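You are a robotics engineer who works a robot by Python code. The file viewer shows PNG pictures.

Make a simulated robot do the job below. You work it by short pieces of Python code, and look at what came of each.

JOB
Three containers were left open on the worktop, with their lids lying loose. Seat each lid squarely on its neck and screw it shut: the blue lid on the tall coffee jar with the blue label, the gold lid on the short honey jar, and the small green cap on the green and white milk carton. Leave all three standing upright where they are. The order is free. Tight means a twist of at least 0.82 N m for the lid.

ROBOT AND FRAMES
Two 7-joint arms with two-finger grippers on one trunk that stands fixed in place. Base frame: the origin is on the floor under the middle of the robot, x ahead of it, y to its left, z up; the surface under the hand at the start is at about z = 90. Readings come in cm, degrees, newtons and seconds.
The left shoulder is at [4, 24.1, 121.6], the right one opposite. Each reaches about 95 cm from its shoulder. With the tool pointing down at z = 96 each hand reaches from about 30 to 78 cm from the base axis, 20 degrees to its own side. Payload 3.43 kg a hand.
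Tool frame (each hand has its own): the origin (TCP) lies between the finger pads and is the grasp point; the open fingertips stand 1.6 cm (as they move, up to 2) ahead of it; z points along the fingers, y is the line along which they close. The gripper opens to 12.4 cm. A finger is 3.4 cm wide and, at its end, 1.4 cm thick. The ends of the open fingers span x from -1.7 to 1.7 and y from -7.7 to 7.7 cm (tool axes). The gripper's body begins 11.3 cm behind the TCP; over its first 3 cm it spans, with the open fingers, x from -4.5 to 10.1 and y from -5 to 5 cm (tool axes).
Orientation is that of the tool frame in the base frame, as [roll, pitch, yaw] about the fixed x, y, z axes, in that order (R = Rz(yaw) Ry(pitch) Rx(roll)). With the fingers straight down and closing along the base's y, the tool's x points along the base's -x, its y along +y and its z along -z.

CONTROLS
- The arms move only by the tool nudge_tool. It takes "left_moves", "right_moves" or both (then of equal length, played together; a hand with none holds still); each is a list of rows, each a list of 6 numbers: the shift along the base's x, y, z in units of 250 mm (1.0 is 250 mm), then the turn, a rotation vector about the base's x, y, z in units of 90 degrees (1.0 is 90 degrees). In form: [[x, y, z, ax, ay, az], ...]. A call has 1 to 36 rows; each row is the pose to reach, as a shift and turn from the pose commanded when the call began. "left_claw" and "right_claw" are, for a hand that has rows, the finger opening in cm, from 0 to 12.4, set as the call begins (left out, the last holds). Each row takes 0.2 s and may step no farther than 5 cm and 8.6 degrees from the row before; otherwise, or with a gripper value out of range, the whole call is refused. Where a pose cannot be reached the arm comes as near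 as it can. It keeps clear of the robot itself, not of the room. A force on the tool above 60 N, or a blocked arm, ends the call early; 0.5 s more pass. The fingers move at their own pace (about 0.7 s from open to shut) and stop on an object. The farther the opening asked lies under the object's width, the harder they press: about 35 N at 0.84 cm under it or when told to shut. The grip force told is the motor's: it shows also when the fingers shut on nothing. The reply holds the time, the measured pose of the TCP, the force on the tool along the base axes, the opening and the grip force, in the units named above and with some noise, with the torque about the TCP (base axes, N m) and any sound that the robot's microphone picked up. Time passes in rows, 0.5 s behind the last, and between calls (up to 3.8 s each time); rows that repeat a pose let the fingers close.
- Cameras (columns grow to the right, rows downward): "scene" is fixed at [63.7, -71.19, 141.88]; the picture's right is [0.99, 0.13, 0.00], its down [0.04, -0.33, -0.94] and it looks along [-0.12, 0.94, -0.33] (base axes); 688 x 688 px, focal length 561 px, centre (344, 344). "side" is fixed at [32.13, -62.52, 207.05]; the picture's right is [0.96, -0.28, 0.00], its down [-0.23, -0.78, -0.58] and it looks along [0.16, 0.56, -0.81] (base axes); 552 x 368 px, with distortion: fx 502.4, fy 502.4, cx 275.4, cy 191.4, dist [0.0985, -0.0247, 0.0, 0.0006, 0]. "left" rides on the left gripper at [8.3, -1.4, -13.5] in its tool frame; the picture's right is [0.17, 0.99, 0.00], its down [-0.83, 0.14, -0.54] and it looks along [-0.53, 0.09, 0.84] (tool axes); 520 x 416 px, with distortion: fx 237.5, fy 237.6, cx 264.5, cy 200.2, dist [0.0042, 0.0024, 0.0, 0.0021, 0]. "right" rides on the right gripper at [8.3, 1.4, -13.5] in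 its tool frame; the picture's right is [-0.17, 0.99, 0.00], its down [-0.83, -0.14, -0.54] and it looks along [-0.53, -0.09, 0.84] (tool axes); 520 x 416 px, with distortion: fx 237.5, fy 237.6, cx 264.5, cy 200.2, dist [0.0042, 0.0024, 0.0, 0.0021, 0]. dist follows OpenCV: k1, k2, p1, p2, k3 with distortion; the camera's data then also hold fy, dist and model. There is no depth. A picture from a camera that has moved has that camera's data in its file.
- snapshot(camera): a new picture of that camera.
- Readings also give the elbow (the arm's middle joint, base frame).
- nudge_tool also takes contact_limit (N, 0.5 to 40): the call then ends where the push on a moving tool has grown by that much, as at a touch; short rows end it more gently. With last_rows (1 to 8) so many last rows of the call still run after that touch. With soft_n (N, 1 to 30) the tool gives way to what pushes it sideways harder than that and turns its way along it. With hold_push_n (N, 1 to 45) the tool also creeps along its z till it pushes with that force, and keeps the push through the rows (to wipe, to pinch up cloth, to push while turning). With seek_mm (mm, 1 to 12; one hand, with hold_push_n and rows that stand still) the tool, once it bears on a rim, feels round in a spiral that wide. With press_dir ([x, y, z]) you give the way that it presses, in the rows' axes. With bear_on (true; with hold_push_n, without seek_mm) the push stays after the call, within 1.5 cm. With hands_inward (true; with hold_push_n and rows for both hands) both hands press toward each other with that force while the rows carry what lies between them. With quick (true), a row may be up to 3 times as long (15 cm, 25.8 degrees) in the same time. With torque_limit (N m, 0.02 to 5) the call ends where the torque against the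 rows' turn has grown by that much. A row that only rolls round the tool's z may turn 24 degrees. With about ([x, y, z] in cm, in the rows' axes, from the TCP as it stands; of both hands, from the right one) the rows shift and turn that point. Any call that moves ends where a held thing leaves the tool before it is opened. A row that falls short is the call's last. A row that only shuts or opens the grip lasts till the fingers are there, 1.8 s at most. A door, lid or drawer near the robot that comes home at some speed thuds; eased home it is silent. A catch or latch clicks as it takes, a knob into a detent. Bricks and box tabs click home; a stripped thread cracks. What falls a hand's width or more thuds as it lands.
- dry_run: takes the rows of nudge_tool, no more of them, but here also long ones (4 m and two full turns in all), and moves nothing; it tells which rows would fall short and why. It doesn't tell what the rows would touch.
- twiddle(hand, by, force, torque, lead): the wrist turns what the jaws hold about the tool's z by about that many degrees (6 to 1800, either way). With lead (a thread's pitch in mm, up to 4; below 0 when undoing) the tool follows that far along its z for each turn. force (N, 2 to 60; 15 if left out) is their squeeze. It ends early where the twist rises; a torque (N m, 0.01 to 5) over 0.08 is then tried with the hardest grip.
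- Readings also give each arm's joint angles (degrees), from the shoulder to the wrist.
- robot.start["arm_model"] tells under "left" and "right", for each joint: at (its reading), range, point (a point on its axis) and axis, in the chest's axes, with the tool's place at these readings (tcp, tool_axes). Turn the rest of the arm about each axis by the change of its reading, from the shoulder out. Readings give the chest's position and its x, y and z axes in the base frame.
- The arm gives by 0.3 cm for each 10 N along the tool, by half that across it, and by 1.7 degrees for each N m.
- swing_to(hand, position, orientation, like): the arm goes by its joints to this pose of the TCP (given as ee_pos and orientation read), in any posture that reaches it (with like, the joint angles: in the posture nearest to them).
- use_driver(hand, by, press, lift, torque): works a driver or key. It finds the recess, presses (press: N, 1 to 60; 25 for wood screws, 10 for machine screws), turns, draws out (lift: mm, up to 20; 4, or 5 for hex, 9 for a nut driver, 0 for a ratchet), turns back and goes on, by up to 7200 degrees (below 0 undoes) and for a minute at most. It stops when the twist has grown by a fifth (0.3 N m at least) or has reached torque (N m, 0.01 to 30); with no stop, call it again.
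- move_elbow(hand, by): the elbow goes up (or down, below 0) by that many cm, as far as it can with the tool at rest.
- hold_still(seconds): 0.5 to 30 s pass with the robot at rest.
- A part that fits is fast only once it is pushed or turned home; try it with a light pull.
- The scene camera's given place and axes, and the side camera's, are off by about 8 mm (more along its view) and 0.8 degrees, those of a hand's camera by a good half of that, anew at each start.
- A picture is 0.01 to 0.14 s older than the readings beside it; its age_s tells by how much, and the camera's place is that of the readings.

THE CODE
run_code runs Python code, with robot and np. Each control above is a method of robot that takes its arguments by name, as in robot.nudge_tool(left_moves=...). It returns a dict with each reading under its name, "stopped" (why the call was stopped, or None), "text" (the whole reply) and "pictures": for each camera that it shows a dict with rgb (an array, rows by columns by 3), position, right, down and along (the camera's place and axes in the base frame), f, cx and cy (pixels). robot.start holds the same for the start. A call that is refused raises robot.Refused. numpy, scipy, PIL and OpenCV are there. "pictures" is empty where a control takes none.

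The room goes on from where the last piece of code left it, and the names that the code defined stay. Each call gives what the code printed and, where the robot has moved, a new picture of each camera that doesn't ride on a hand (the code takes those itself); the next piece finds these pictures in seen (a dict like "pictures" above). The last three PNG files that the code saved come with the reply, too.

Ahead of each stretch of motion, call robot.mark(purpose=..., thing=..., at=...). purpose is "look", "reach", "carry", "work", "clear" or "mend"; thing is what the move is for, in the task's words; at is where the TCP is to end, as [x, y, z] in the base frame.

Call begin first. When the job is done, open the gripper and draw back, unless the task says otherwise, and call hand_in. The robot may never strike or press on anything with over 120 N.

Request:
begin()

```text
The code runs in /workdir/runs/start0.
time: 0.0
left_ee_pos: [28.48, 18.51, 131.61]
left_orientation: [-179.9, 0.0, -172.6]
left_contact_force: [0.9, 0.9, -0.7]
left_wrist_torque: [0.0, 0.0, -0.01]
left_width: 12.39
left_grip_force: 0.1
left_joint angles: [134.8, 45.8, -77.9, 115.5, -97.2, 145.2, -147.0]
left_elbow: [23.16, 48.14, 141.45]
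right_ee_pos: [32.69, -9.48, 128.9]
right_orientation: [179.9, -0.1, -172.9]
right_contact_force: [0.4, 0.4, 0.0]
right_wrist_torque: [0.02, 0.03, 0.0]
right_width: 12.4
right_grip_force: 0.0
right_joint angles: [130.4, 32.1, -80.8, 109.9, -93.8, 131.3, -148.5]
right_elbow: [28.76, -41.14, 143.06]
chest position: [-0.05, 0.06, 121.47]
chest axes: [[1.0, 0.0, 0.0], [0.0, 1.0, 0.0], [0.0, 0.0, 1.0]]
at 0 s; pictures: scene, side
```

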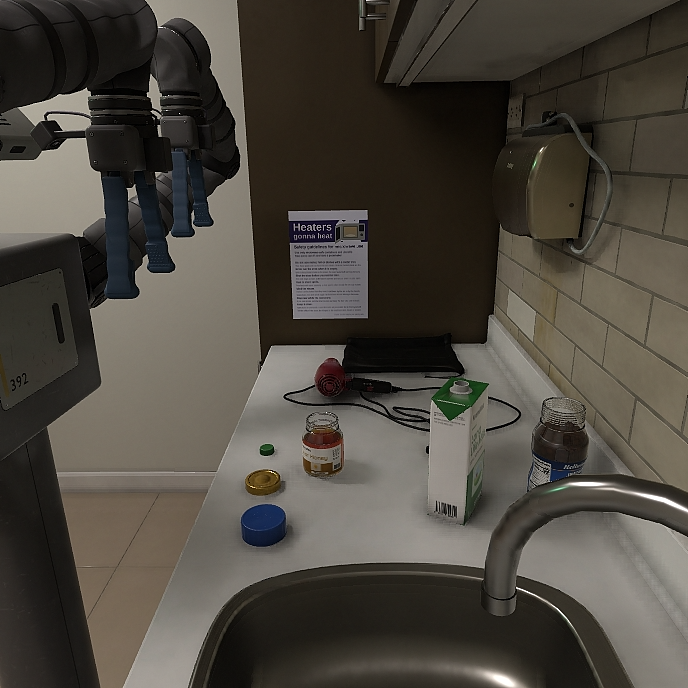

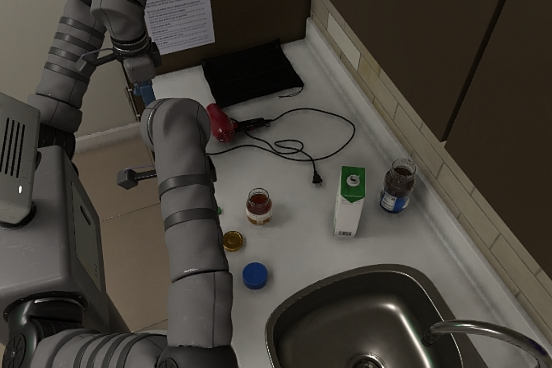

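```python
import numpy as np, cv2, pickle
from PIL import Image
print(robot.start.keys())
print(robot.start['arm_model'])
P={}
for c in ['scene','side','left','right']:
    r=robot.snapshot(camera=c)
    P[c]=r['pictures'][c]
    print(c,{k:v for k,v in P[c].items() if k!='rgb'})
def up(img,box,s,name):
    x0,y0,x1,y1=box
    im=cv2.resize(img[y0:y1,x0:x1],None,fx=s,fy=s,interpolation=cv2.INTER_CUBIC)
    Image.fromarray(im).save(name)
up(P['scene']['rgb'],(220,350,620,570),3,'a.png')
up(P['left']['rgb'],(0,0,520,416),2,'l.png')
up(P['right']['rgb'],(0,0,520,416),2,'r.png')
```

```text
dict_keys(['stopped', 'text', 'time', 'left_ee_pos', 'left_orientation', 'left_contact_force', 'left_wrist_torque', 'left_width', 'left_grip_force', 'left_joint angles', 'left_elbow', 'right_ee_pos', 'right_orientation', 'right_contact_force', 'right_wrist_torque', 'right_width', 'right_grip_force', 'right_joint angles', 'right_elbow', 'chest position', 'chest axes', 'pictures', 'arm_model'])
{'left': {'at': [134.76, 45.77, -77.94, 115.52, -97.19, 145.22, -146.97], 'range': [[-66.0, 170.0], [-23.0, 147.0], [-147.0, 147.0], [2.0, 144.0], [-164.0, 164.0], [-164.0, 164.0], [-172.0, 172.0]], 'point': [[4.0, 16.83, 0.0], [4.0, 24.12, 0.0], [9.44, 32.0, 5.4], [23.24, 48.24, 19.99], [26.2, 39.5, 26.16], [28.53, 18.59, 34.47], [28.53, 18.58, 28.97]], 'axis': [[0.0, -1.0, 0.0], [-0.7041, 0.0, 0.7101], [-0.4953, -0.7166, -0.4911], [0.7949, -0.1457, -0.5891], [-0.103, 0.9243, -0.3676], [0.3761, 0.7812, 0.4983], [0.0007, 0.0021, 1.0]], 'slides': [False, False, False, False, False, False, False], 'tcp': [28.51, 18.54, 9.97], 'tool_axes': [[-0.9919, -0.1272, 0.001], [-0.1272, 0.9919, -0.002], [-0.0007, -0.0021, -1.0]]}, 'right': {'at': [130.44, 32.1, -80.84, 109.89, -93.79, 131.32, -148.48], 'range':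 [[-66.0, 170.0], [-23.0, 147.0], [-147.0, 147.0], [2.0, 144.0], [-164.0, 164.0], [-164.0, 164.0], [-172.0, 172.0]], 'point': [[4.0, -16.84, 0.0], [4.0, -24.13, 0.0], [11.08, -29.96, 6.04], [28.54, -40.98, 21.57], [31.38, -31.35, 26.3], [32.71, -9.47, 31.89], [32.71, -9.46, 26.39]], 'axis': [[0.0, -1.0, 0.0], [0.6487, 0.0, -0.761], [0.6447, -0.5314, 0.5495], [-0.7048, -0.1348, 0.6965], [0.059, 0.9672, 0.2469], [-0.5409, 0.6774, -0.4985], [-0.0005, 0.0021, -1.0]], 'slides': [False, False, False, False, False, False, False], 'tcp': [32.7, -9.42, 7.39], 'tool_axes': [[-0.9923, -0.124, 0.0002], [-0.124, 0.9923, 0.0021], [-0.0005, 0.0021, -1.0]]}}
scene {'position': array([ 63.7 , -71.19, 141.88]), 'right': array([0.9916, 0.1296, 0.    ]), 'down': array([ 0.0431, -0.3299, -0.943 ]), 'along': array([-0.1222,  0.9351, -0.3327]), 'f': 560.6, 'cx': 344.0, 'cy': 344.0, 'age_s': 0.052}
side {'position': array([ 32.13, -62.52, 207.05]), 'right': array([ 0.9607, -0.2777,  0.    ]), 'down': array([-0.2253, -0.7794, -0.5847]), 'along': array([ 0.1623,  0.5617, -0.8113]), 'f': 502.4, 'cx': 275.4, 'cy': 191.4, 'fy': 502.4, 'dist': array([ 0.0985, -0.0247,  0.    ,  0.0006,  0.    ]), 'model': 'radial', 'age_s': 0.035}
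left {'position': array([ 20.53,  16.2 , 145.11]), 'right': array([-0.2888,  0.9574, -0.0025]), 'down': array([0.8058, 0.2445, 0.5393]), 'along': array([ 0.517 ,  0.1537, -0.842 ]), 'f': 237.5, 'cx': 264.5, 'cy': 200.2, 'fy': 237.6, 'dist': array([0.0042, 0.0024, 0.    , 0.0021, 0.    ]), 'model': 'radial', 'age_s': 0.026}
right {'position': array([ 24.15,  -9.14, 142.51]), 'right': array([0.0406, 0.9992, 0.0027]), 'down': array([ 0.8415, -0.0356,  0.5392]), 'along': array([ 0.5387, -0.0195, -0.8423]), 'f': 237.5, 'cx': 264.5, 'cy': 200.2, 'fy': 237.6, 'dist': array([0.0042, 0.0024, 0.    , 0.0021, 0.    ]), 'model': 'radial', 'age_s': 0.038}
at 0 s; pictures: a.png, l.png, r.png
```

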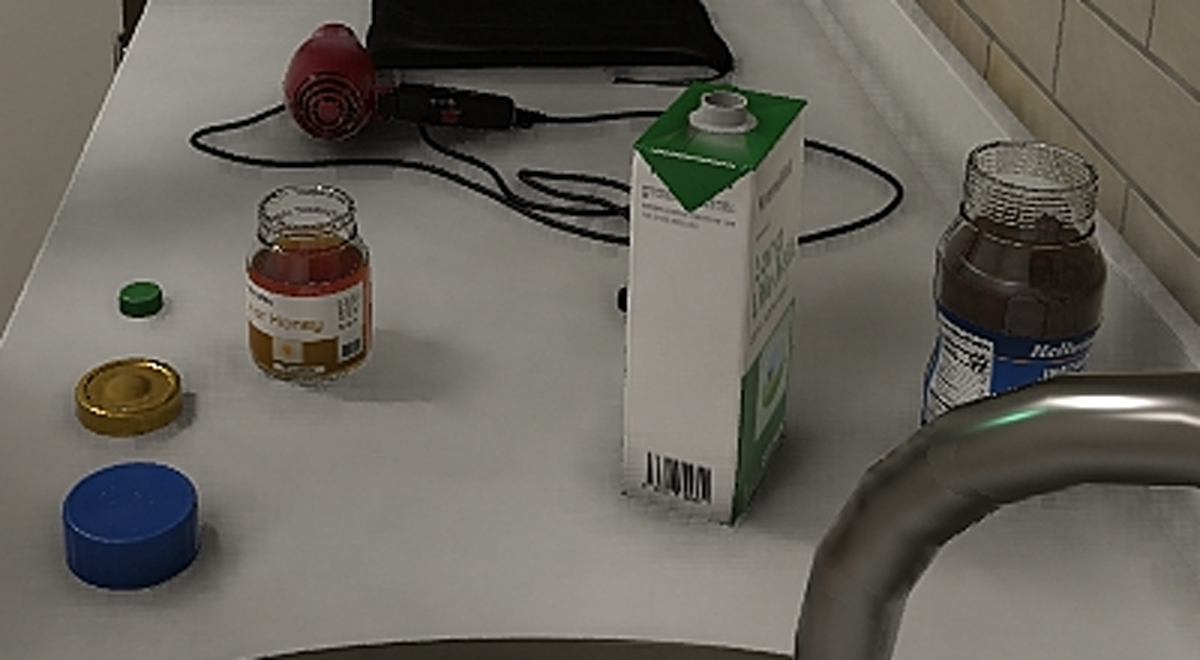

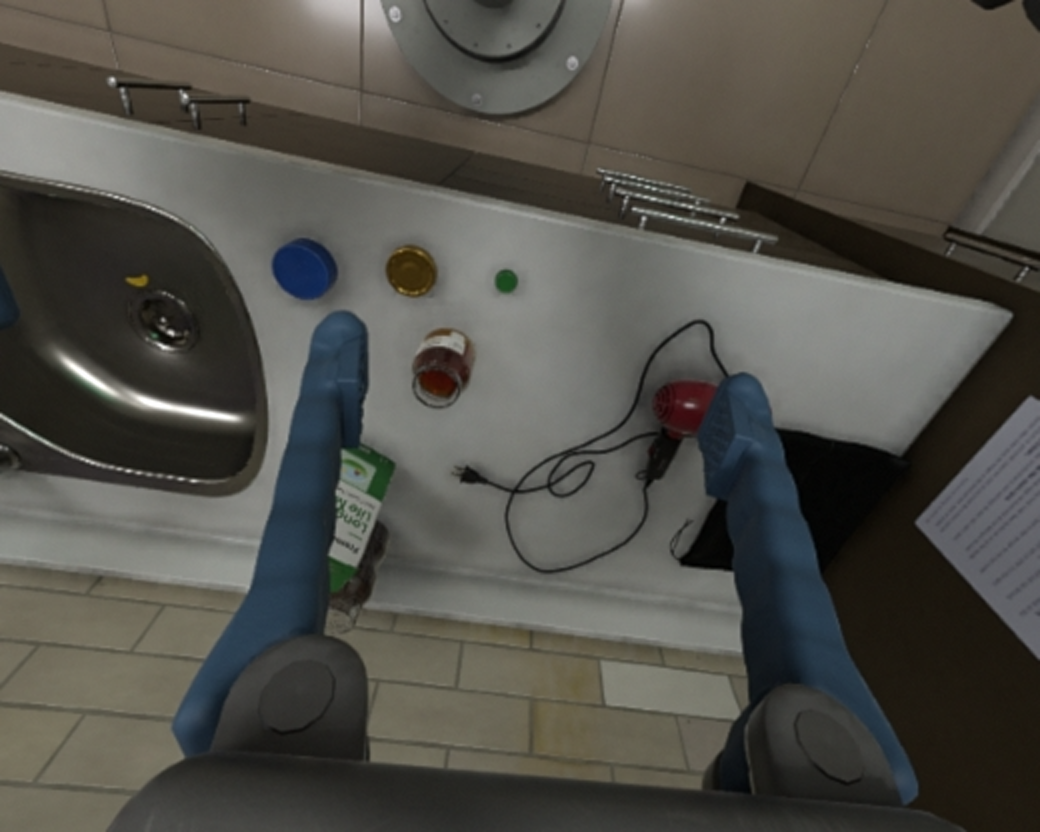

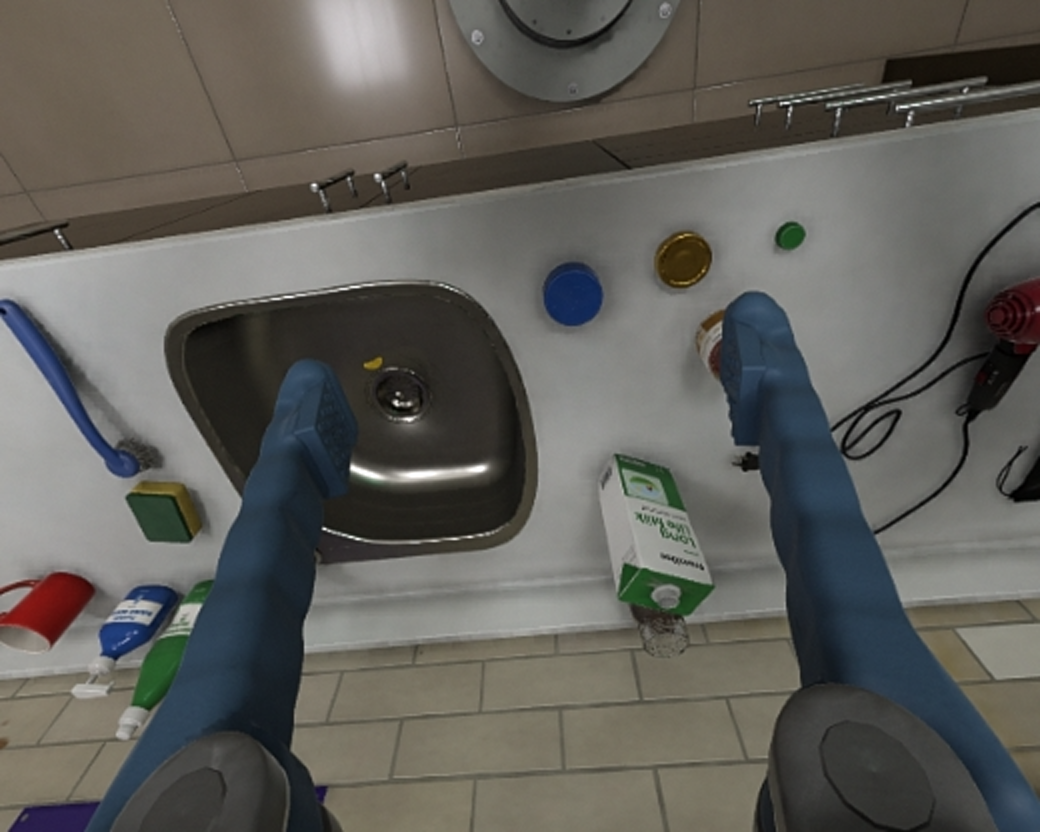

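```python
def ray(p,u,v):
    f=p['f'];fy=p.get('fy',f)
    if 'dist' in p:
        K=np.array([[f,0,p['cx']],[0,fy,p['cy']],[0,0,1]])
        xy=cv2.undistortPoints(np.array([[[u,v]]],float),K,np.array(p['dist'],float))[0,0]
    else: xy=[(u-p['cx'])/f,(v-p['cy'])/fy]
    d=xy[0]*np.array(p['right'])+xy[1]*np.array(p['down'])+np.array(p['along'])
    return np.array(p['position'],float),d/np.linalg.norm(d)
def onz(p,u,v,z):
    o,d=ray(p,u,v);return o+d*(z-o[2])/d[2]
def proj(p,X):
    X=np.atleast_2d(X)-np.array(p['position'])
    c=np.stack([X@p['right'],X@p['down'],X@p['along']],1)
    x=c[:,0]/c[:,2];y=c[:,1]/c[:,2]
    if 'dist' in p:
        k1,k2,p1,p2,k3=p['dist'];r2=x*x+y*y;k=1+k1*r2+k2*r2*r2+k3*r2**3
        x,y=x*k+2*p1*x*y+p2*(r2+2*x*x),y*k+p1*(r2+2*y*y)+2*p2*x*y
    return np.stack([p['f']*x+p['cx'],p.get('fy',p['f'])*y+p['cy']],1)
def tri(obs):
    A=np.zeros((3,3));b=np.zeros(3)
    for p,u,v in obs:
        o,d=ray(p,u,v);M=np.eye(3)-np.outer(d,d);A+=M;b+=M@o
    X=np.linalg.solve(A,b)
    return X,[np.round(proj(p,X)[0]-[u,v],1) for p,u,v in obs]
def crop(img,box,s,grid=10,gam=1.0):
    x0,y0,x1,y1=box
    im=cv2.resize(img[y0:y1,x0:x1],None,fx=s,fy=s,interpolation=cv2.INTER_CUBIC)
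    if gam!=1: im=(255*(im/255.)**gam).astype(np.uint8)
    im=np.ascontiguousarray(im)
    for x in range(int(np.ceil(x0/grid))*grid,x1,grid):
        X=int((x-x0+.5)*s);cv2.line(im,(X,0),(X,6),(255,255,0),1);cv2.putText(im,str(x),(X-12,18),0,.35,(255,255,0),1)
    for y in range(int(np.ceil(y0/grid))*grid,y1,grid):
        Y=int((y-y0+.5)*s);cv2.line(im,(0,Y),(6,Y),(255,255,0),1);cv2.putText(im,str(y),(8,Y+4),0,.35,(255,255,0),1)
    return im
def save(im,n): Image.fromarray(im).save(n)
save(crop(P['side']['rgb'],(200,140,440,310),5,gam=.8),'a.png')
save(crop(P['left']['rgb'],(120,100,280,330),5,gam=.8),'l.png')
save(crop(P['right']['rgb'],(250,100,420,340),5,gam=.8),'r.png')
```

```text
at 0 s; pictures: a.png, l.png, r.png
```

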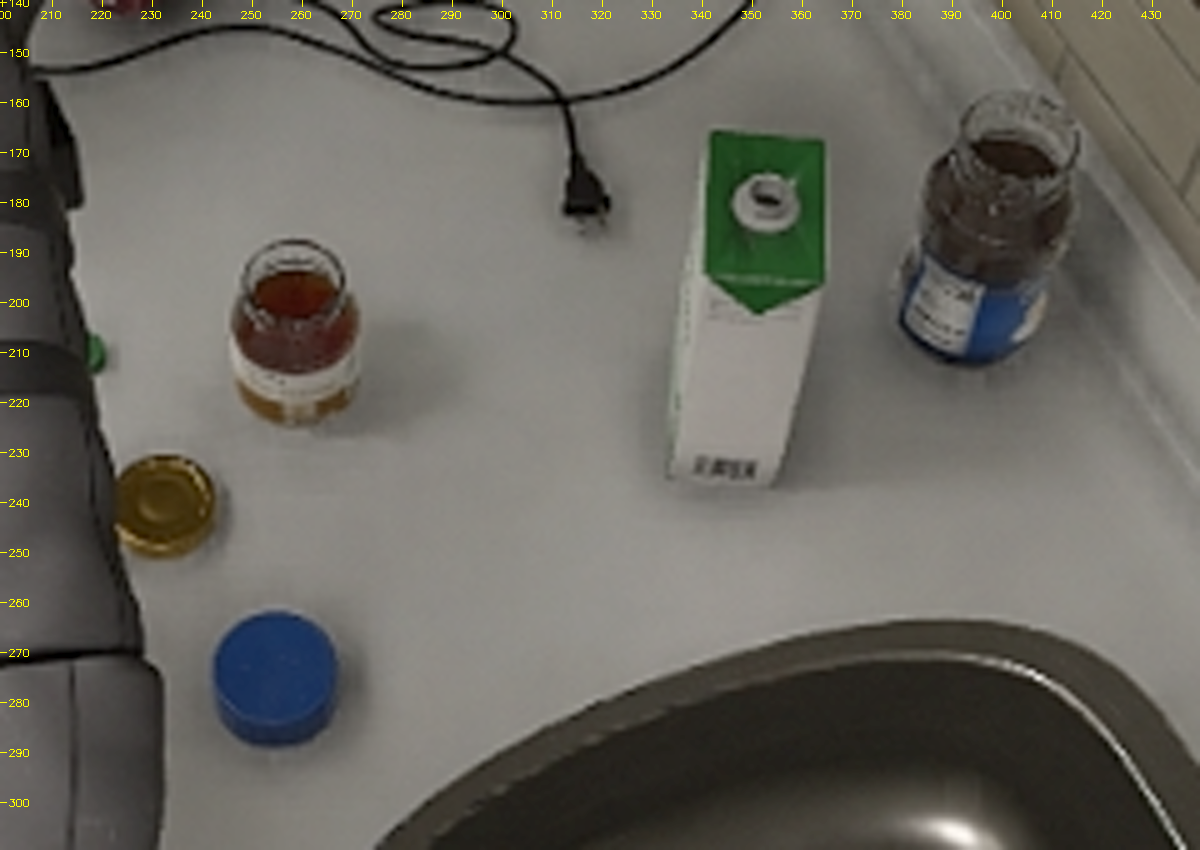

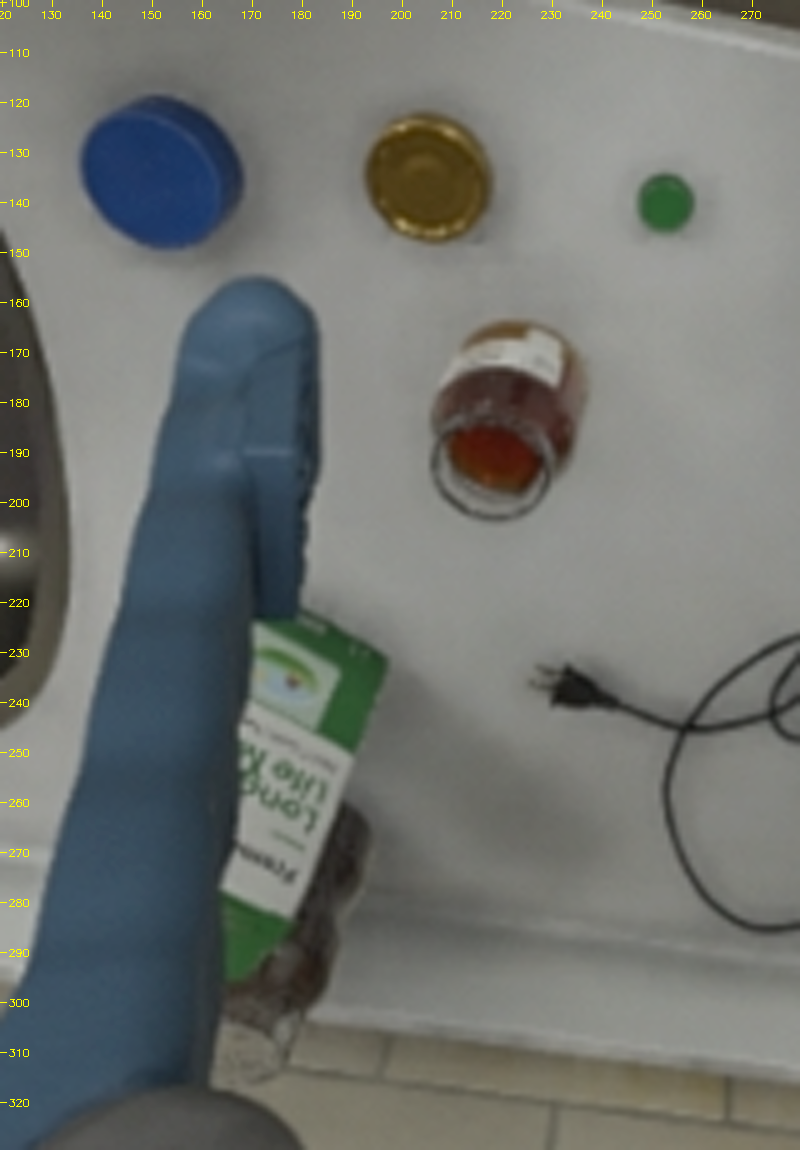

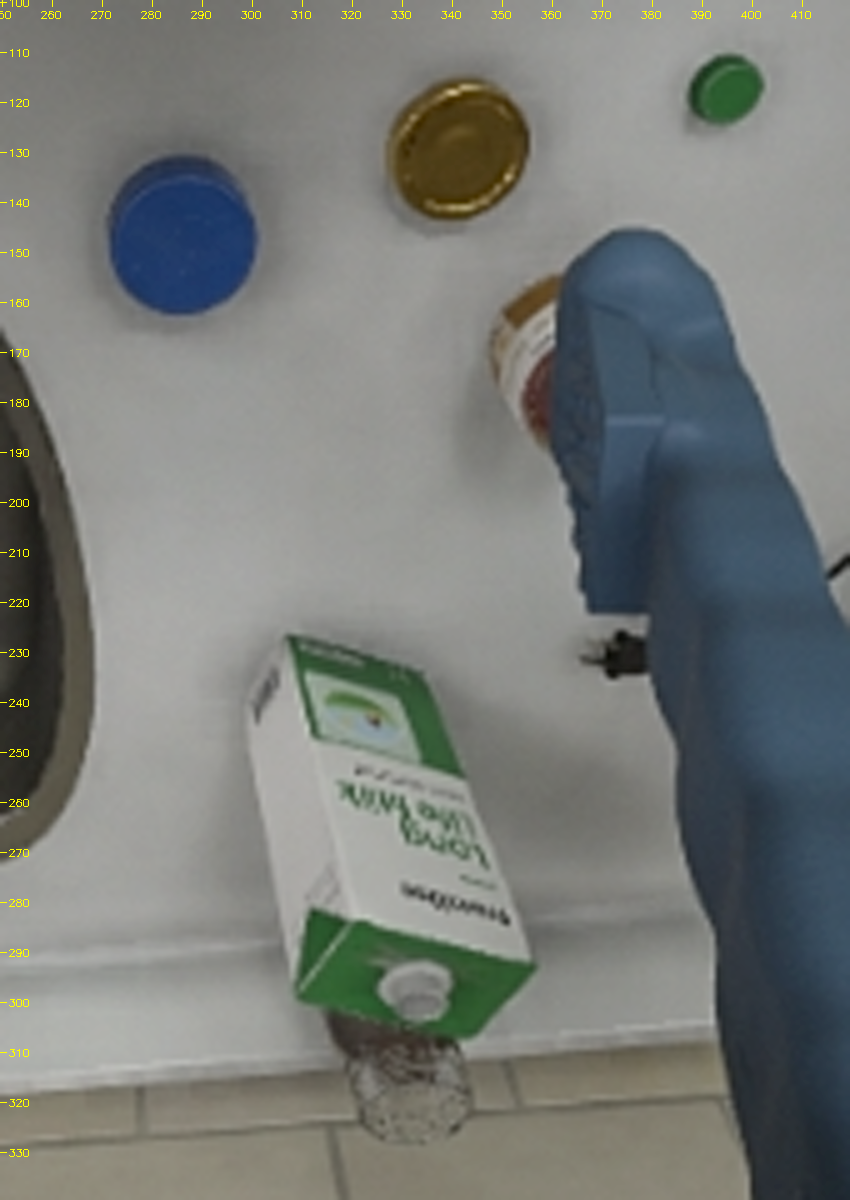

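```python
def avg(c,n=6):
    ps=[robot.snapshot(camera=c)['pictures'][c] for i in range(n)]
    p=dict(ps[-1]);p['rgb']=np.mean([q['rgb'].astype(float) for q in ps],0).round().astype(np.uint8)
    for k in ['position','right','down','along']: p[k]=np.mean([q[k] for q in ps],0)
    return p
P0={c:avg(c) for c in ['scene','side','left','right']}
save(crop(P0['scene']['rgb'],(230,400,360,555),7,gam=.8),'a.png')
save(crop(P0['scene']['rgb'],(415,365,600,535),6,gam=.8),'b.png')
print(robot.snapshot(camera='scene')['text'])
```

```text
taken
at 0 s; pictures: a.png, b.png
```

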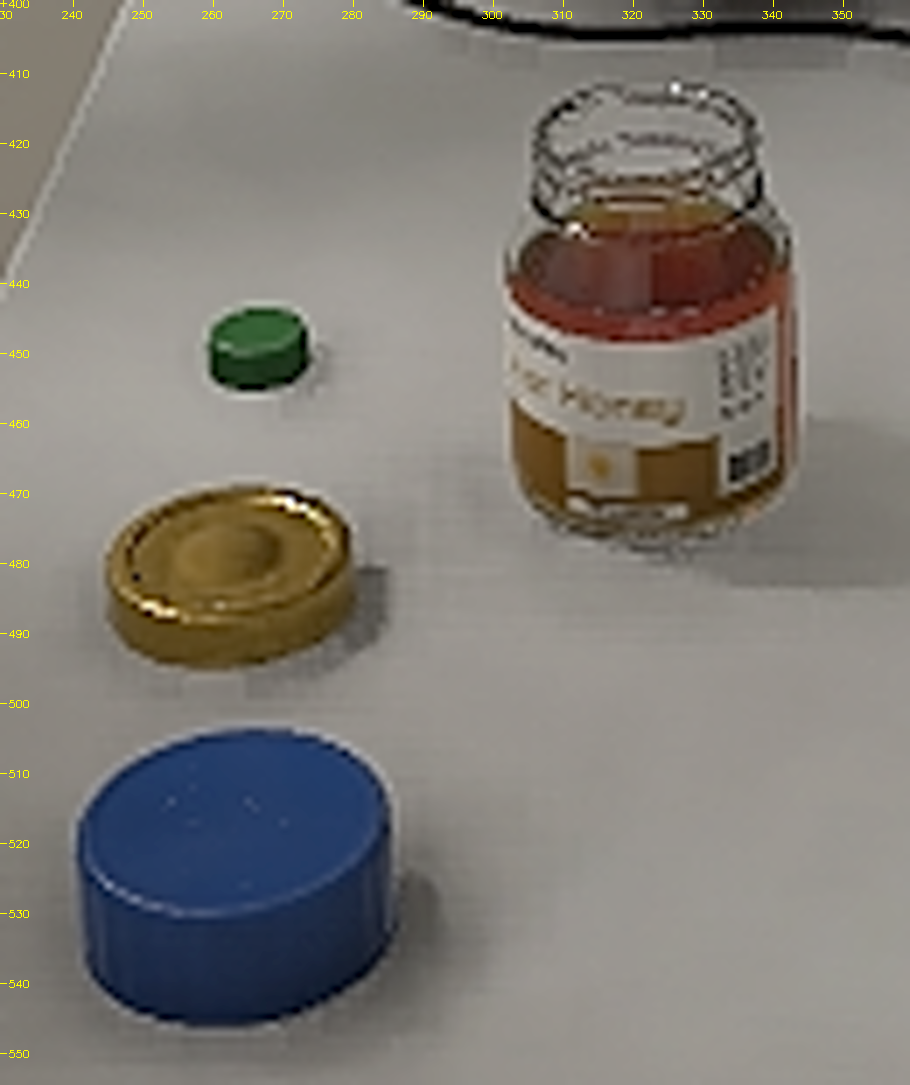

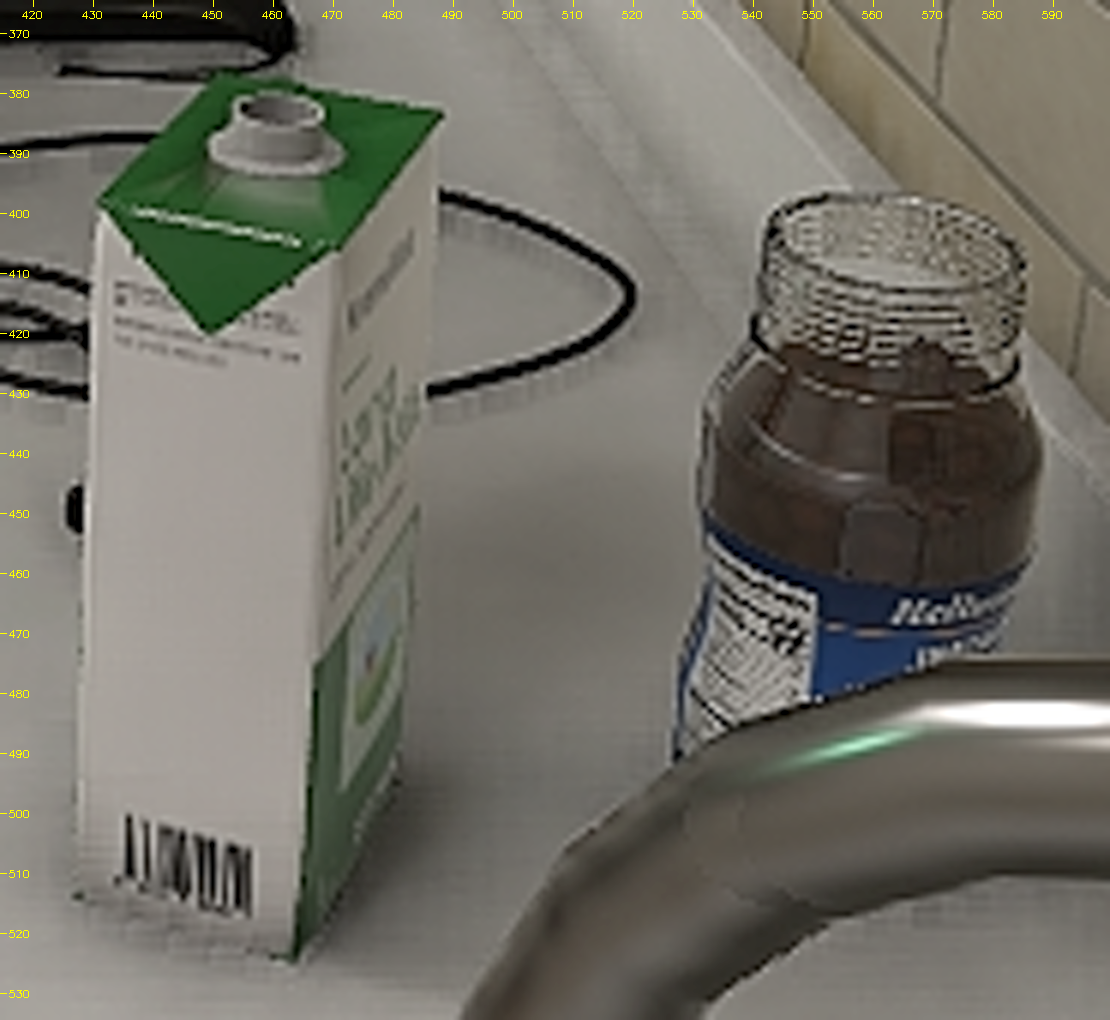

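```python
from scipy.spatial.transform import Rotation as Rot
from scipy.optimize import least_squares
OBS=[] # (name, camname, picture, u, v, sigma)
def add(cam,p,d,s=.6):
    for k,(u,v) in d.items(): OBS.append((k,cam,p,u,v,s))
add('scene',P0['scene'],dict(green=(266.4,446.8),gold=(262.4,478.5),blue=(262.9,516.9),honey=(321.6,418.6),milk=(461,382.7),coffee=(563.5,405),c1=(431.2,398.3),c2=(470.7,405.8),c3=(488.5,383.3),c4=(451.5,376.7),b1=(427.2,513.7),b2=(463.8,524.7)))
add('side',P0['side'],dict(gold=(232.5,239.5),blue=(254.7,273.1),honey=(258.3,195.5),milk=(353.1,177.9),coffee=(403.7,166.1),c1=(340.3,193.9),c2=(364.3,196.5),c3=(364.3,167.5),c4=(341.5,165.5),b1=(333.1,235.1),b2=(354.3,236.7)))
add('left',P0['left'],dict(blue=(149.5,135.3),gold=(204.9,135.7),green=(252.5,140.7),honey=(217.7,193.7)))
add('right',P0['right'],dict(blue=(286.1,148.5),gold=(341.7,129.7),green=(395.3,117.9),milk=(334.1,300.3),coffee=(331.9,320.5),c1=(320.3,283.5),c2=(308.9,299.1),c3=(344.9,307.1),c4=(356.9,292.7),b1=(306.9,226.5)))
CAMS=['scene','side','left','right']
COR={c:np.zeros(6) for c in CAMS}
def corr(p,e):
    R=np.stack([p['right'],p['down'],p['along']],1)
    q=dict(p);q['position']=np.array(p['position'])+R@e[:3]
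    R2=R@Rot.from_rotvec(np.radians(e[3:])).as_matrix()
    q['right'],q['down'],q['along']=R2.T
    return q
def BA(pr=True):
    names=sorted(set(o[0] for o in OBS))
    X0=[tri([(corr(o[2],COR[o[1]]),o[3],o[4]) for o in OBS if o[0]==n])[0] for n in names]
    def res(x):
        r=[]
        E={c:x[6*i:6*i+6] for i,c in enumerate(CAMS)}
        X=dict(zip(names,x[24:].reshape(-1,3)))
        for n,c,p,u,v,s in OBS: r+=list((proj(corr(p,E[c]),X[n])[0]-[u,v])/s)
        for c in CAMS:
            k=1 if c in('scene','side') else .55
            r+=list(E[c]/(k*np.array([.45,.45,.8,.46,.46,.46])))
        return np.array(r)
    s=least_squares(res,np.r_[np.concatenate([COR[c] for c in CAMS]),np.ravel(X0)])
    C=np.linalg.inv(s.jac.T@s.jac);sd=np.sqrt(np.diag(C))
    for i,c in enumerate(CAMS):
        COR[c]=s.x[6*i:6*i+6]
        if pr: print(c,COR[c].round(2))
    X=dict(zip(names,s.x[24:].reshape(-1,3)))
    if pr:
        for i,n in enumerate(names): print(n,X[n].round(2),sd[24+3*i:27+3*i].round(2))
        print('cost',2*s.cost,len(OBS))
    return X
X=BA()
```

```text
scene [-0.02 -0.12 -0.13  0.54  0.53  0.72]
side [ 0.07 -0.29 -0.51  0.45  0.05 -0.02]
left [-0.13 -0.22 -0.38  0.26 -0.15 -0.08]
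right [ 0.17  0.08  0.59 -0.3   0.19 -0.  ]
b1 [67.31  1.52 90.21] [0.41 0.31 0.56]
b2 [72.6  -0.46 90.11] [0.44 0.42 0.6 ]
blue [43.56 -4.61 92.21] [0.3  0.25 0.52]
c1 [ 67.14   1.38 109.37] [0.38 0.27 0.42]
c2 [ 72.35  -0.8  109.44] [0.4  0.28 0.42]
c3 [ 75.77   7.65 109.34] [0.44 0.31 0.45]
c4 [ 70.46   9.57 109.43] [0.41 0.3  0.45]
coffee [ 86.62   6.87 106.57] [0.51 0.34 0.48]
gold [40.38  7.3  90.92] [0.3  0.27 0.58]
green [38.33 18.19 90.71] [0.31 0.32 0.64]
honey [49.55 13.51 99.34] [0.34 0.29 0.53]
milk [ 71.39   4.42 110.58] [0.4  0.29 0.43]
cost 30.858713998367218 37
at 0 s; pictures: none, as the robot has not moved
```

```python
C0={c:corr(P0[c],COR[c]) for c in CAMS}
ZT=89.8
print('plug',onz(C0['side'],317,180,ZT+.7),onz(C0['left'],227,235,ZT+.7))
print('dryer',tri([(C0['scene'],329,383),(C0['left'],333,202)]))
print('tap mouth',tri([(C0['scene'],498,606),(C0['side'],432,331)]))
print('wall base',onz(C0['scene'],487,344,ZT),onz(C0['scene'],271,346,ZT))
o,d=ray(C0['scene'],383,82);yy=onz(C0['scene'],487,344,ZT)[1];print('cab',o+d*(yy-o[1])/d[1])
o,d=ray(C0['scene'],510,81);print('cab',o+d*(yy-o[1])/d[1])
# top view
def topview(p,z=ZT,s=12):
    xs=np.arange(100,25,-1/s);ys=np.arange(55,-35,-1/s)
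    XX,YY=np.meshgrid(xs,ys,indexing='ij')
    uv=proj(p,np.stack([XX.ravel(),YY.ravel(),np.full(XX.size,z)],1)).reshape(*XX.shape,2).astype(np.float32)
    im=cv2.remap(p['rgb'],uv[...,0],uv[...,1],cv2.INTER_CUBIC)
    for x in range(30,100,10): cv2.line(im,(0,(100-x)*s),(im.shape[1],(100-x)*s),(255,255,0),1);cv2.putText(im,str(x),(2,(100-x)*s-2),0,.5,(255,255,0))
    for y in range(-30,55,10): cv2.line(im,((55-y)*s,0),((55-y)*s,im.shape[0]),(255,255,0),1);cv2.putText(im,str(y),((55-y)*s+2,12),0,.5,(255,255,0))
    return im
save(topview(C0['side']),'a.png')
save(crop(P0['scene']['rgb'],(0,0,260,320),4,grid=20,gam=.6),'b.png')
S=robot.start
def Rof(o): return Rot.from_euler('xyz',o,degrees=True)
for h,t in [('left',[71.4,4.4,112]),('right',[71.4,4.4,112]),('left',[86.6,6.9,107]),('right',[63,6,114]),('right',[49.5,13.5,101])]:
    d=(np.array(t)-S[h+'_ee_pos'])/25
    r=robot.dry_run(**{h+'_moves':[list(d)+[0,0,0]]})
    print(h,t,r['text'],[k for k in r])
```

```text
plug [69.01221339 20.3971015  90.5       ] [68.77226672 18.45589968 90.5       ]
dryer (array([46.73014937, 41.96622193, 93.88842117]), [array([ 0.6, -0.5]), array([-0.1, -0.6])])
tap mouth (array([ 71.97461286, -35.26797487, 108.82250606]), [array([ 9.5, -4.4]), array([-3.4,  2.4])])
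wall base [86.11336068 83.95281487 89.8       ] [24.83054856 76.58115721 89.8       ]
cab [ 55.48851868  83.95281487 158.66809985]
cab [ 86.71542007  83.95281487 158.22373391]
left [71.4, 4.4, 112] left hand would fall short: row 1 (row 1: joint 7 at its end (1 is at the shoulder); short by 6.2 cm and 0.0 degrees; no clear posture reaches the last pose from here; it does with the tool turned by [4.0, -30.0, 0.0] degrees about the base axes) ['stopped', 'text', 'left hand would fall short', 'pictures']
right [71.4, 4.4, 112] right hand would fall short: row 1 (row 1: joint 7 at its end (1 is at the shoulder); short by 13.8 cm and 0.0 degrees; no clear posture reaches the last pose from here; it does with the tool turned by [24.0, -18.0, 0.0] degrees about the base axes) ['stopped', 'text', 'right hand would fall short', 'pictures']
left [86.6, 6.9, 107] left hand would fall short: row 1 (row 1: joint 7 at its end (1 is at the shoulder); short by 24.1 cm and 0.0 degrees; no clear posture reaches the last pose from here) ['stopped', 'text', 'left hand would fall short', 'pictures']
right [63, 6, 114] right hand would fall short: row 1 (row 1: joint 7 at its end (1 is at the shoulder); short by 3.7 cm and 0.0 degrees; another posture of the arm reaches the last pose) ['stopped', 'text', 'right hand would fall short', 'pictures']
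right [49.5, 13.5, 101] every row is in reach ['stopped', 'text', 'every row is in reach', 'pictures']
at 0 s; pictures: scene, side, a.png, b.png
```

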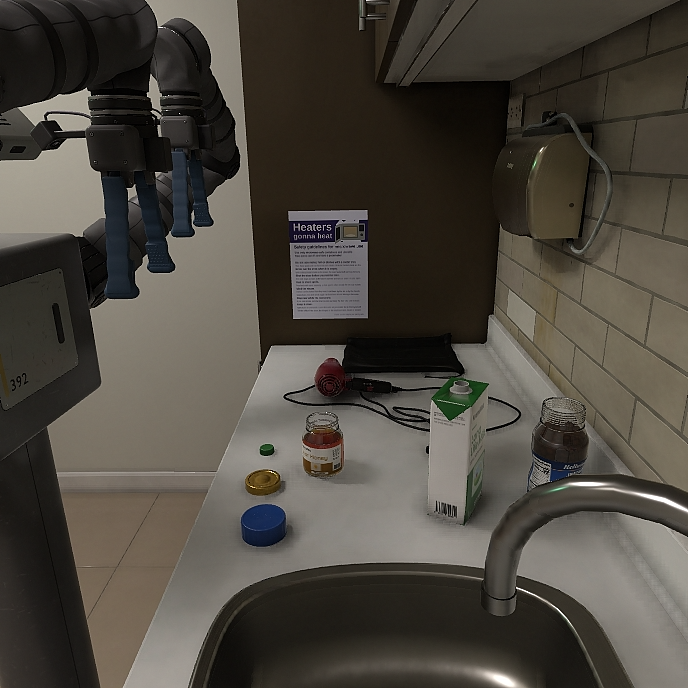

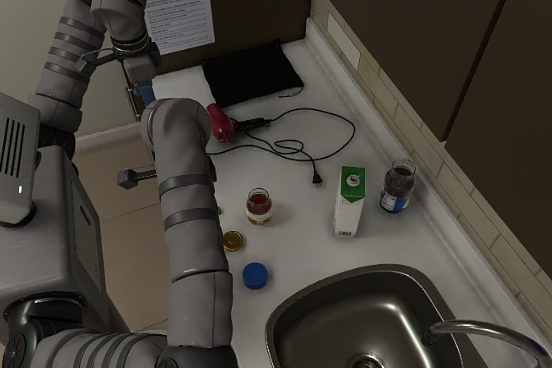

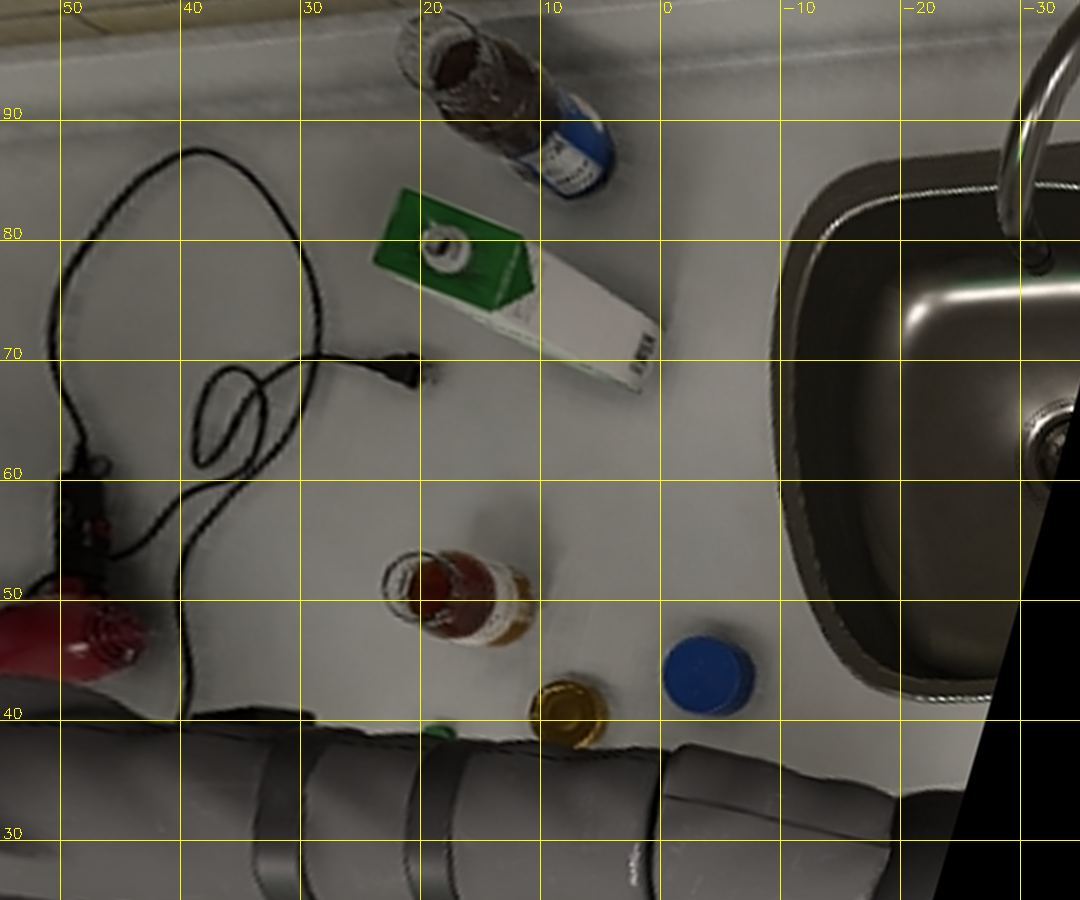

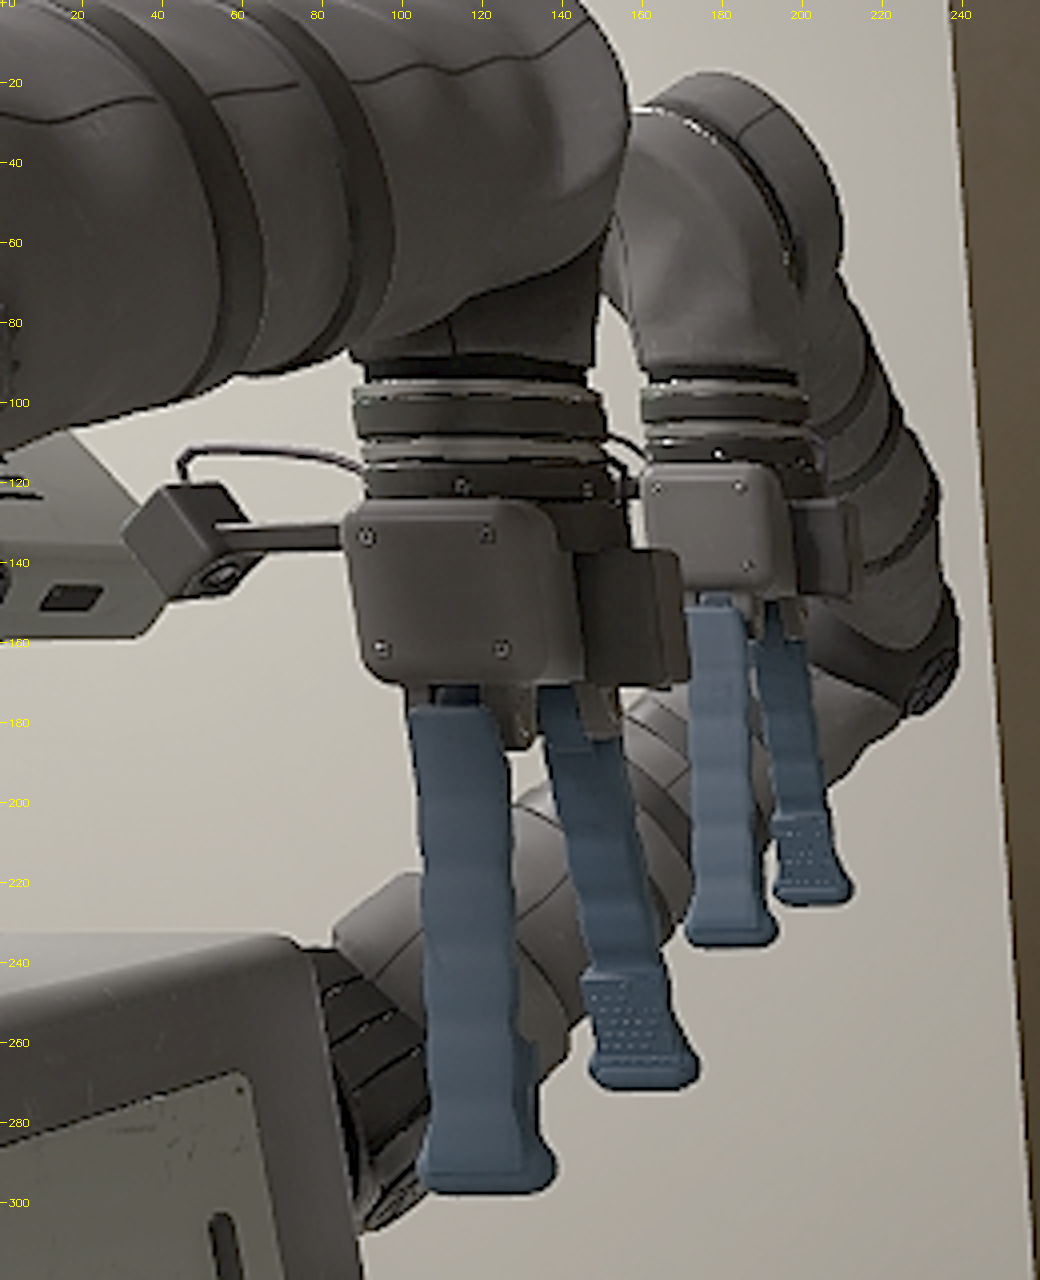

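```python
AM=S['arm_model'];CH=np.array([0,0,121.55])
def fk(h,q,full=False):
    m=AM[h];R=np.eye(3);t=np.zeros(3);pts=[];axs=[]
    for i in range(7):
        a=np.array(m['axis'][i]);a=a/np.linalg.norm(a);p=np.array(m['point'][i])
        pts.append(R@p+t+CH);axs.append(R@a)
        Ri=Rot.from_rotvec(a*np.radians(q[i]-m['at'][i])).as_matrix()
        t=t+R@(p-Ri@p);R=R@Ri
    pos=R@np.array(m['tcp'])+t+CH;Rt=R@np.array(m['tool_axes']).T
    if full: return pos,Rt,np.array(pts),np.array(axs)
    return pos,Rt
def ik(h,q,pos,R,it=40,k=0.02):
    q=np.array(q,float);rg=np.array(AM[h]['range']);mid=rg.mean(1);hw=(rg[:,1]-rg[:,0])/2
    for i in range(it):
        p,Rt,pts,axs=fk(h,q,True)
        e=np.r_[(pos-p)/100,Rot.from_matrix(R@Rt.T).as_rotvec()*.3]
        if i>3 and np.linalg.norm(e)<1e-4: break
        J=np.vstack([np.cross(axs,(p-pts)/100).T,axs.T*.3])
        Ji=J.T@np.linalg.inv(J@J.T+1e-4*np.eye(6))
        dq=Ji@e
        if i<3: dq+=(np.eye(7)-Ji@J)@(-k*((q-mid)/hw)**3)
        q=np.clip(q+np.degrees(np.clip(dq,-.2,.2)),rg[:,0],rg[:,1])
    return q,np.linalg.norm(e[:3])*100,np.degrees(np.linalg.norm(e[3:])/.3)
def Rdown(cam_az):
    # tool down, tool x (camera side) pointing to azimuth cam_az
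    a=np.radians(cam_az);x=np.array([np.cos(a),np.sin(a),0]);z=np.array([0,0,-1.]);return np.stack([x,np.cross(z,x),z],1)
def Rside(az,pitch):
    a=np.radians(az);p=np.radians(pitch)
    z=np.array([np.cos(a)*np.cos(p),np.sin(a)*np.cos(p),-np.sin(p)]);x=np.array([np.cos(a)*np.sin(p),np.sin(a)*np.sin(p),np.cos(p)])
    return np.stack([x,np.cross(z,x),z],1)
for h in ['left','right']: print(fk(h,S[h+'_joint angles']))
def totool(p,h,r):
    q=dict(p);R=Rof(r[h+'_orientation']).as_matrix();t=np.array(r[h+'_ee_pos'])
    q['position']=R.T@(p['position']-t)
    for k in['right','down','along']:q[k]=R.T@p[k]
    return q
T=totool(P0['right'],'right',S)
save(crop(P0['right']['rgb'],(100,130,440,330),4,gam=.7),'a.png')
rng=np.random.default_rng(0)
def sols(h,pos,R,n=60):
    rg=np.array(AM[h]['range']);out=[]
    for i in range(n):
        q,e1,e2=ik(h,rng.uniform(rg[:,0],rg[:,1]),np.array(pos,float),R,it=80)
        if e1<.05 and e2<.2: out.append(np.r_[q,fk(h,q,True)[2][3]])
    return np.array(sorted(out,key=lambda a:(a[5]>0,a[9]))).round(0)
np.set_printoptions(suppress=True,linewidth=160)
print(sols('left',[49.5,13.5,94],Rside(-50,15),30))
print(sols('left',[71.4,4.4,102],Rside(-22,25),30))
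print(sols('left',[86.6,6.9,99],Rside(-42,18),30))
```

```text
(array([ 28.51440831,  18.54338112, 131.5613504 ]), array([[-9.91951125e-01, -1.26800026e-01,  8.82011733e-04],
       [-1.26803903e-01,  9.91947747e-01, -3.20509911e-03],
       [-4.29944776e-04, -3.29719009e-03, -9.99996925e-01]]))
(array([ 32.70319508,  -9.40918013, 128.93345479]), array([[-9.92177396e-01, -1.24977551e-01, -3.99799794e-04],
       [-1.24977370e-01,  9.92176198e-01,  2.60557342e-03],
       [ 3.52846451e-05,  2.58932689e-03, -9.99998856e-01]]))
[[   7.  -23.   31.  125.   95. -124.  159.   11.   11.   88.]
 [   7.  -23.   31.  125.   95. -124.  159.   11.   11.   88.]
 [   7.   57.  -31.  125.   69.  -21.  172.    9.   54.  101.]
 [  22.   65.  -51.  125.   39.  -10. -158.   12.   56.  106.]
 [  -1.   -6.   17.  125. -150.   99.  -84.    6.   21.   85.]
 [  -4.   11.    7.  125. -136.   78.  -67.    4.   31.   85.]
 [  -5.   13.    6.  125. -134.   76.  -65.    4.   33.   86.]
 [   4.  -18.   27.  125. -164.  116. -100.    9.   14.   87.]
 [   4.  -18.   27.  125. -164.  116. -100.    9.   14.   87.]
 [  -5.   23.   -1.  125. -128.   63.  -56.    4.   39.   88.]
 [  22.   65.  -52.  125. -147.   10.   18.   13.   56.  106.]
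 [  23.   65.  -52.  125. -149.   10.   20.   13.   56.  106.]
 [  26.   66.  -56.  125. -159.    9.   31.   13.   57.  107.]
 [  44.   69.  -77.  125.  147.   10.   89.   15.   57.  111.]
 [  58.   70.  -93.  125.  125.   14.  112.   17.   57.  113.]]
[[  36.    8.  -26.  102.   35.  -77. -146.   28.   28.   94.]
 [  94.   32. -110.  102.   31.  -51.  -76.   37.   41.  123.]
 [ 100.   30. -118.  102.   28.  -49.  -67.   37.   40.  126.]
 [ 119.   14. -147.  102.   15.  -44.  -29.   37.   31.  136.]
 [  29.  -23.    3.  102.  158.   83.  -49.   23.   10.   94.]]
[[  56.   -7.   14.   45.   61.  -63.  134.   36.   20.  104.]
 [  72.  -22.   77.   45.   20.  -74.  112.   38.   13.  112.]
 [  76.  -23.   86.   45.   14.  -74.  108.   38.   13.  113.]
 [  79.   20.  -94.   45.  164.  -19.  109.   39.   34.  114.]
 [  79.   20.  -94.   45.  164.  -19.  109.   39.   34.  114.]
 [  79.   20.  -94.   45.  164.  -19.  109.   39.   34.  114.]
 [  86.   18. -116.   45. -150.  -19.   81.   40.   33.  118.]
 [  95.  -14.  146.   45.  -31.  -61.   80.   40.   17.  122.]
 [  95.   11. -147.   45.  -98.  -31.   62.   40.   29.  122.]
 [  95.   11. -147.   45.  -98.  -31.   62.   40.   29.  122.]
 [  95.   11. -147.   45.  -98.  -31.   62.   40.   29.  122.]
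 [  57.    6.  -20.   45. -123.   49.  -65.   36.   27.  104.]
 [  58.    9.  -27.   45. -116.   46.  -63.   36.   28.  105.]
 [  64.   15.  -50.   45.  -92.   34.  -59.   37.   31.  107.]
 [  70.  -21.   69.   45.  164.   74. -106.   37.   13.  110.]
 [  70.  -21.   69.   45.  164.   74. -106.   37.   13.  110.]
 [  73.  -22.   77.   45.  158.   74. -110.   38.   13.  112.]
 [  73.   20.  -79.   45.  -55.   23.  -66.   38.   34.  112.]
 [  76.   20.  -87.   45.  -41.   21.  -72.   38.   34.  113.]
 [  78.   20.  -93.   45.  -27.   19.  -80.   39.   34.  114.]
 [  91.   15. -132.   45.   48.   24. -125.   40.   31.  120.]]
at 0 s; pictures: a.png
```

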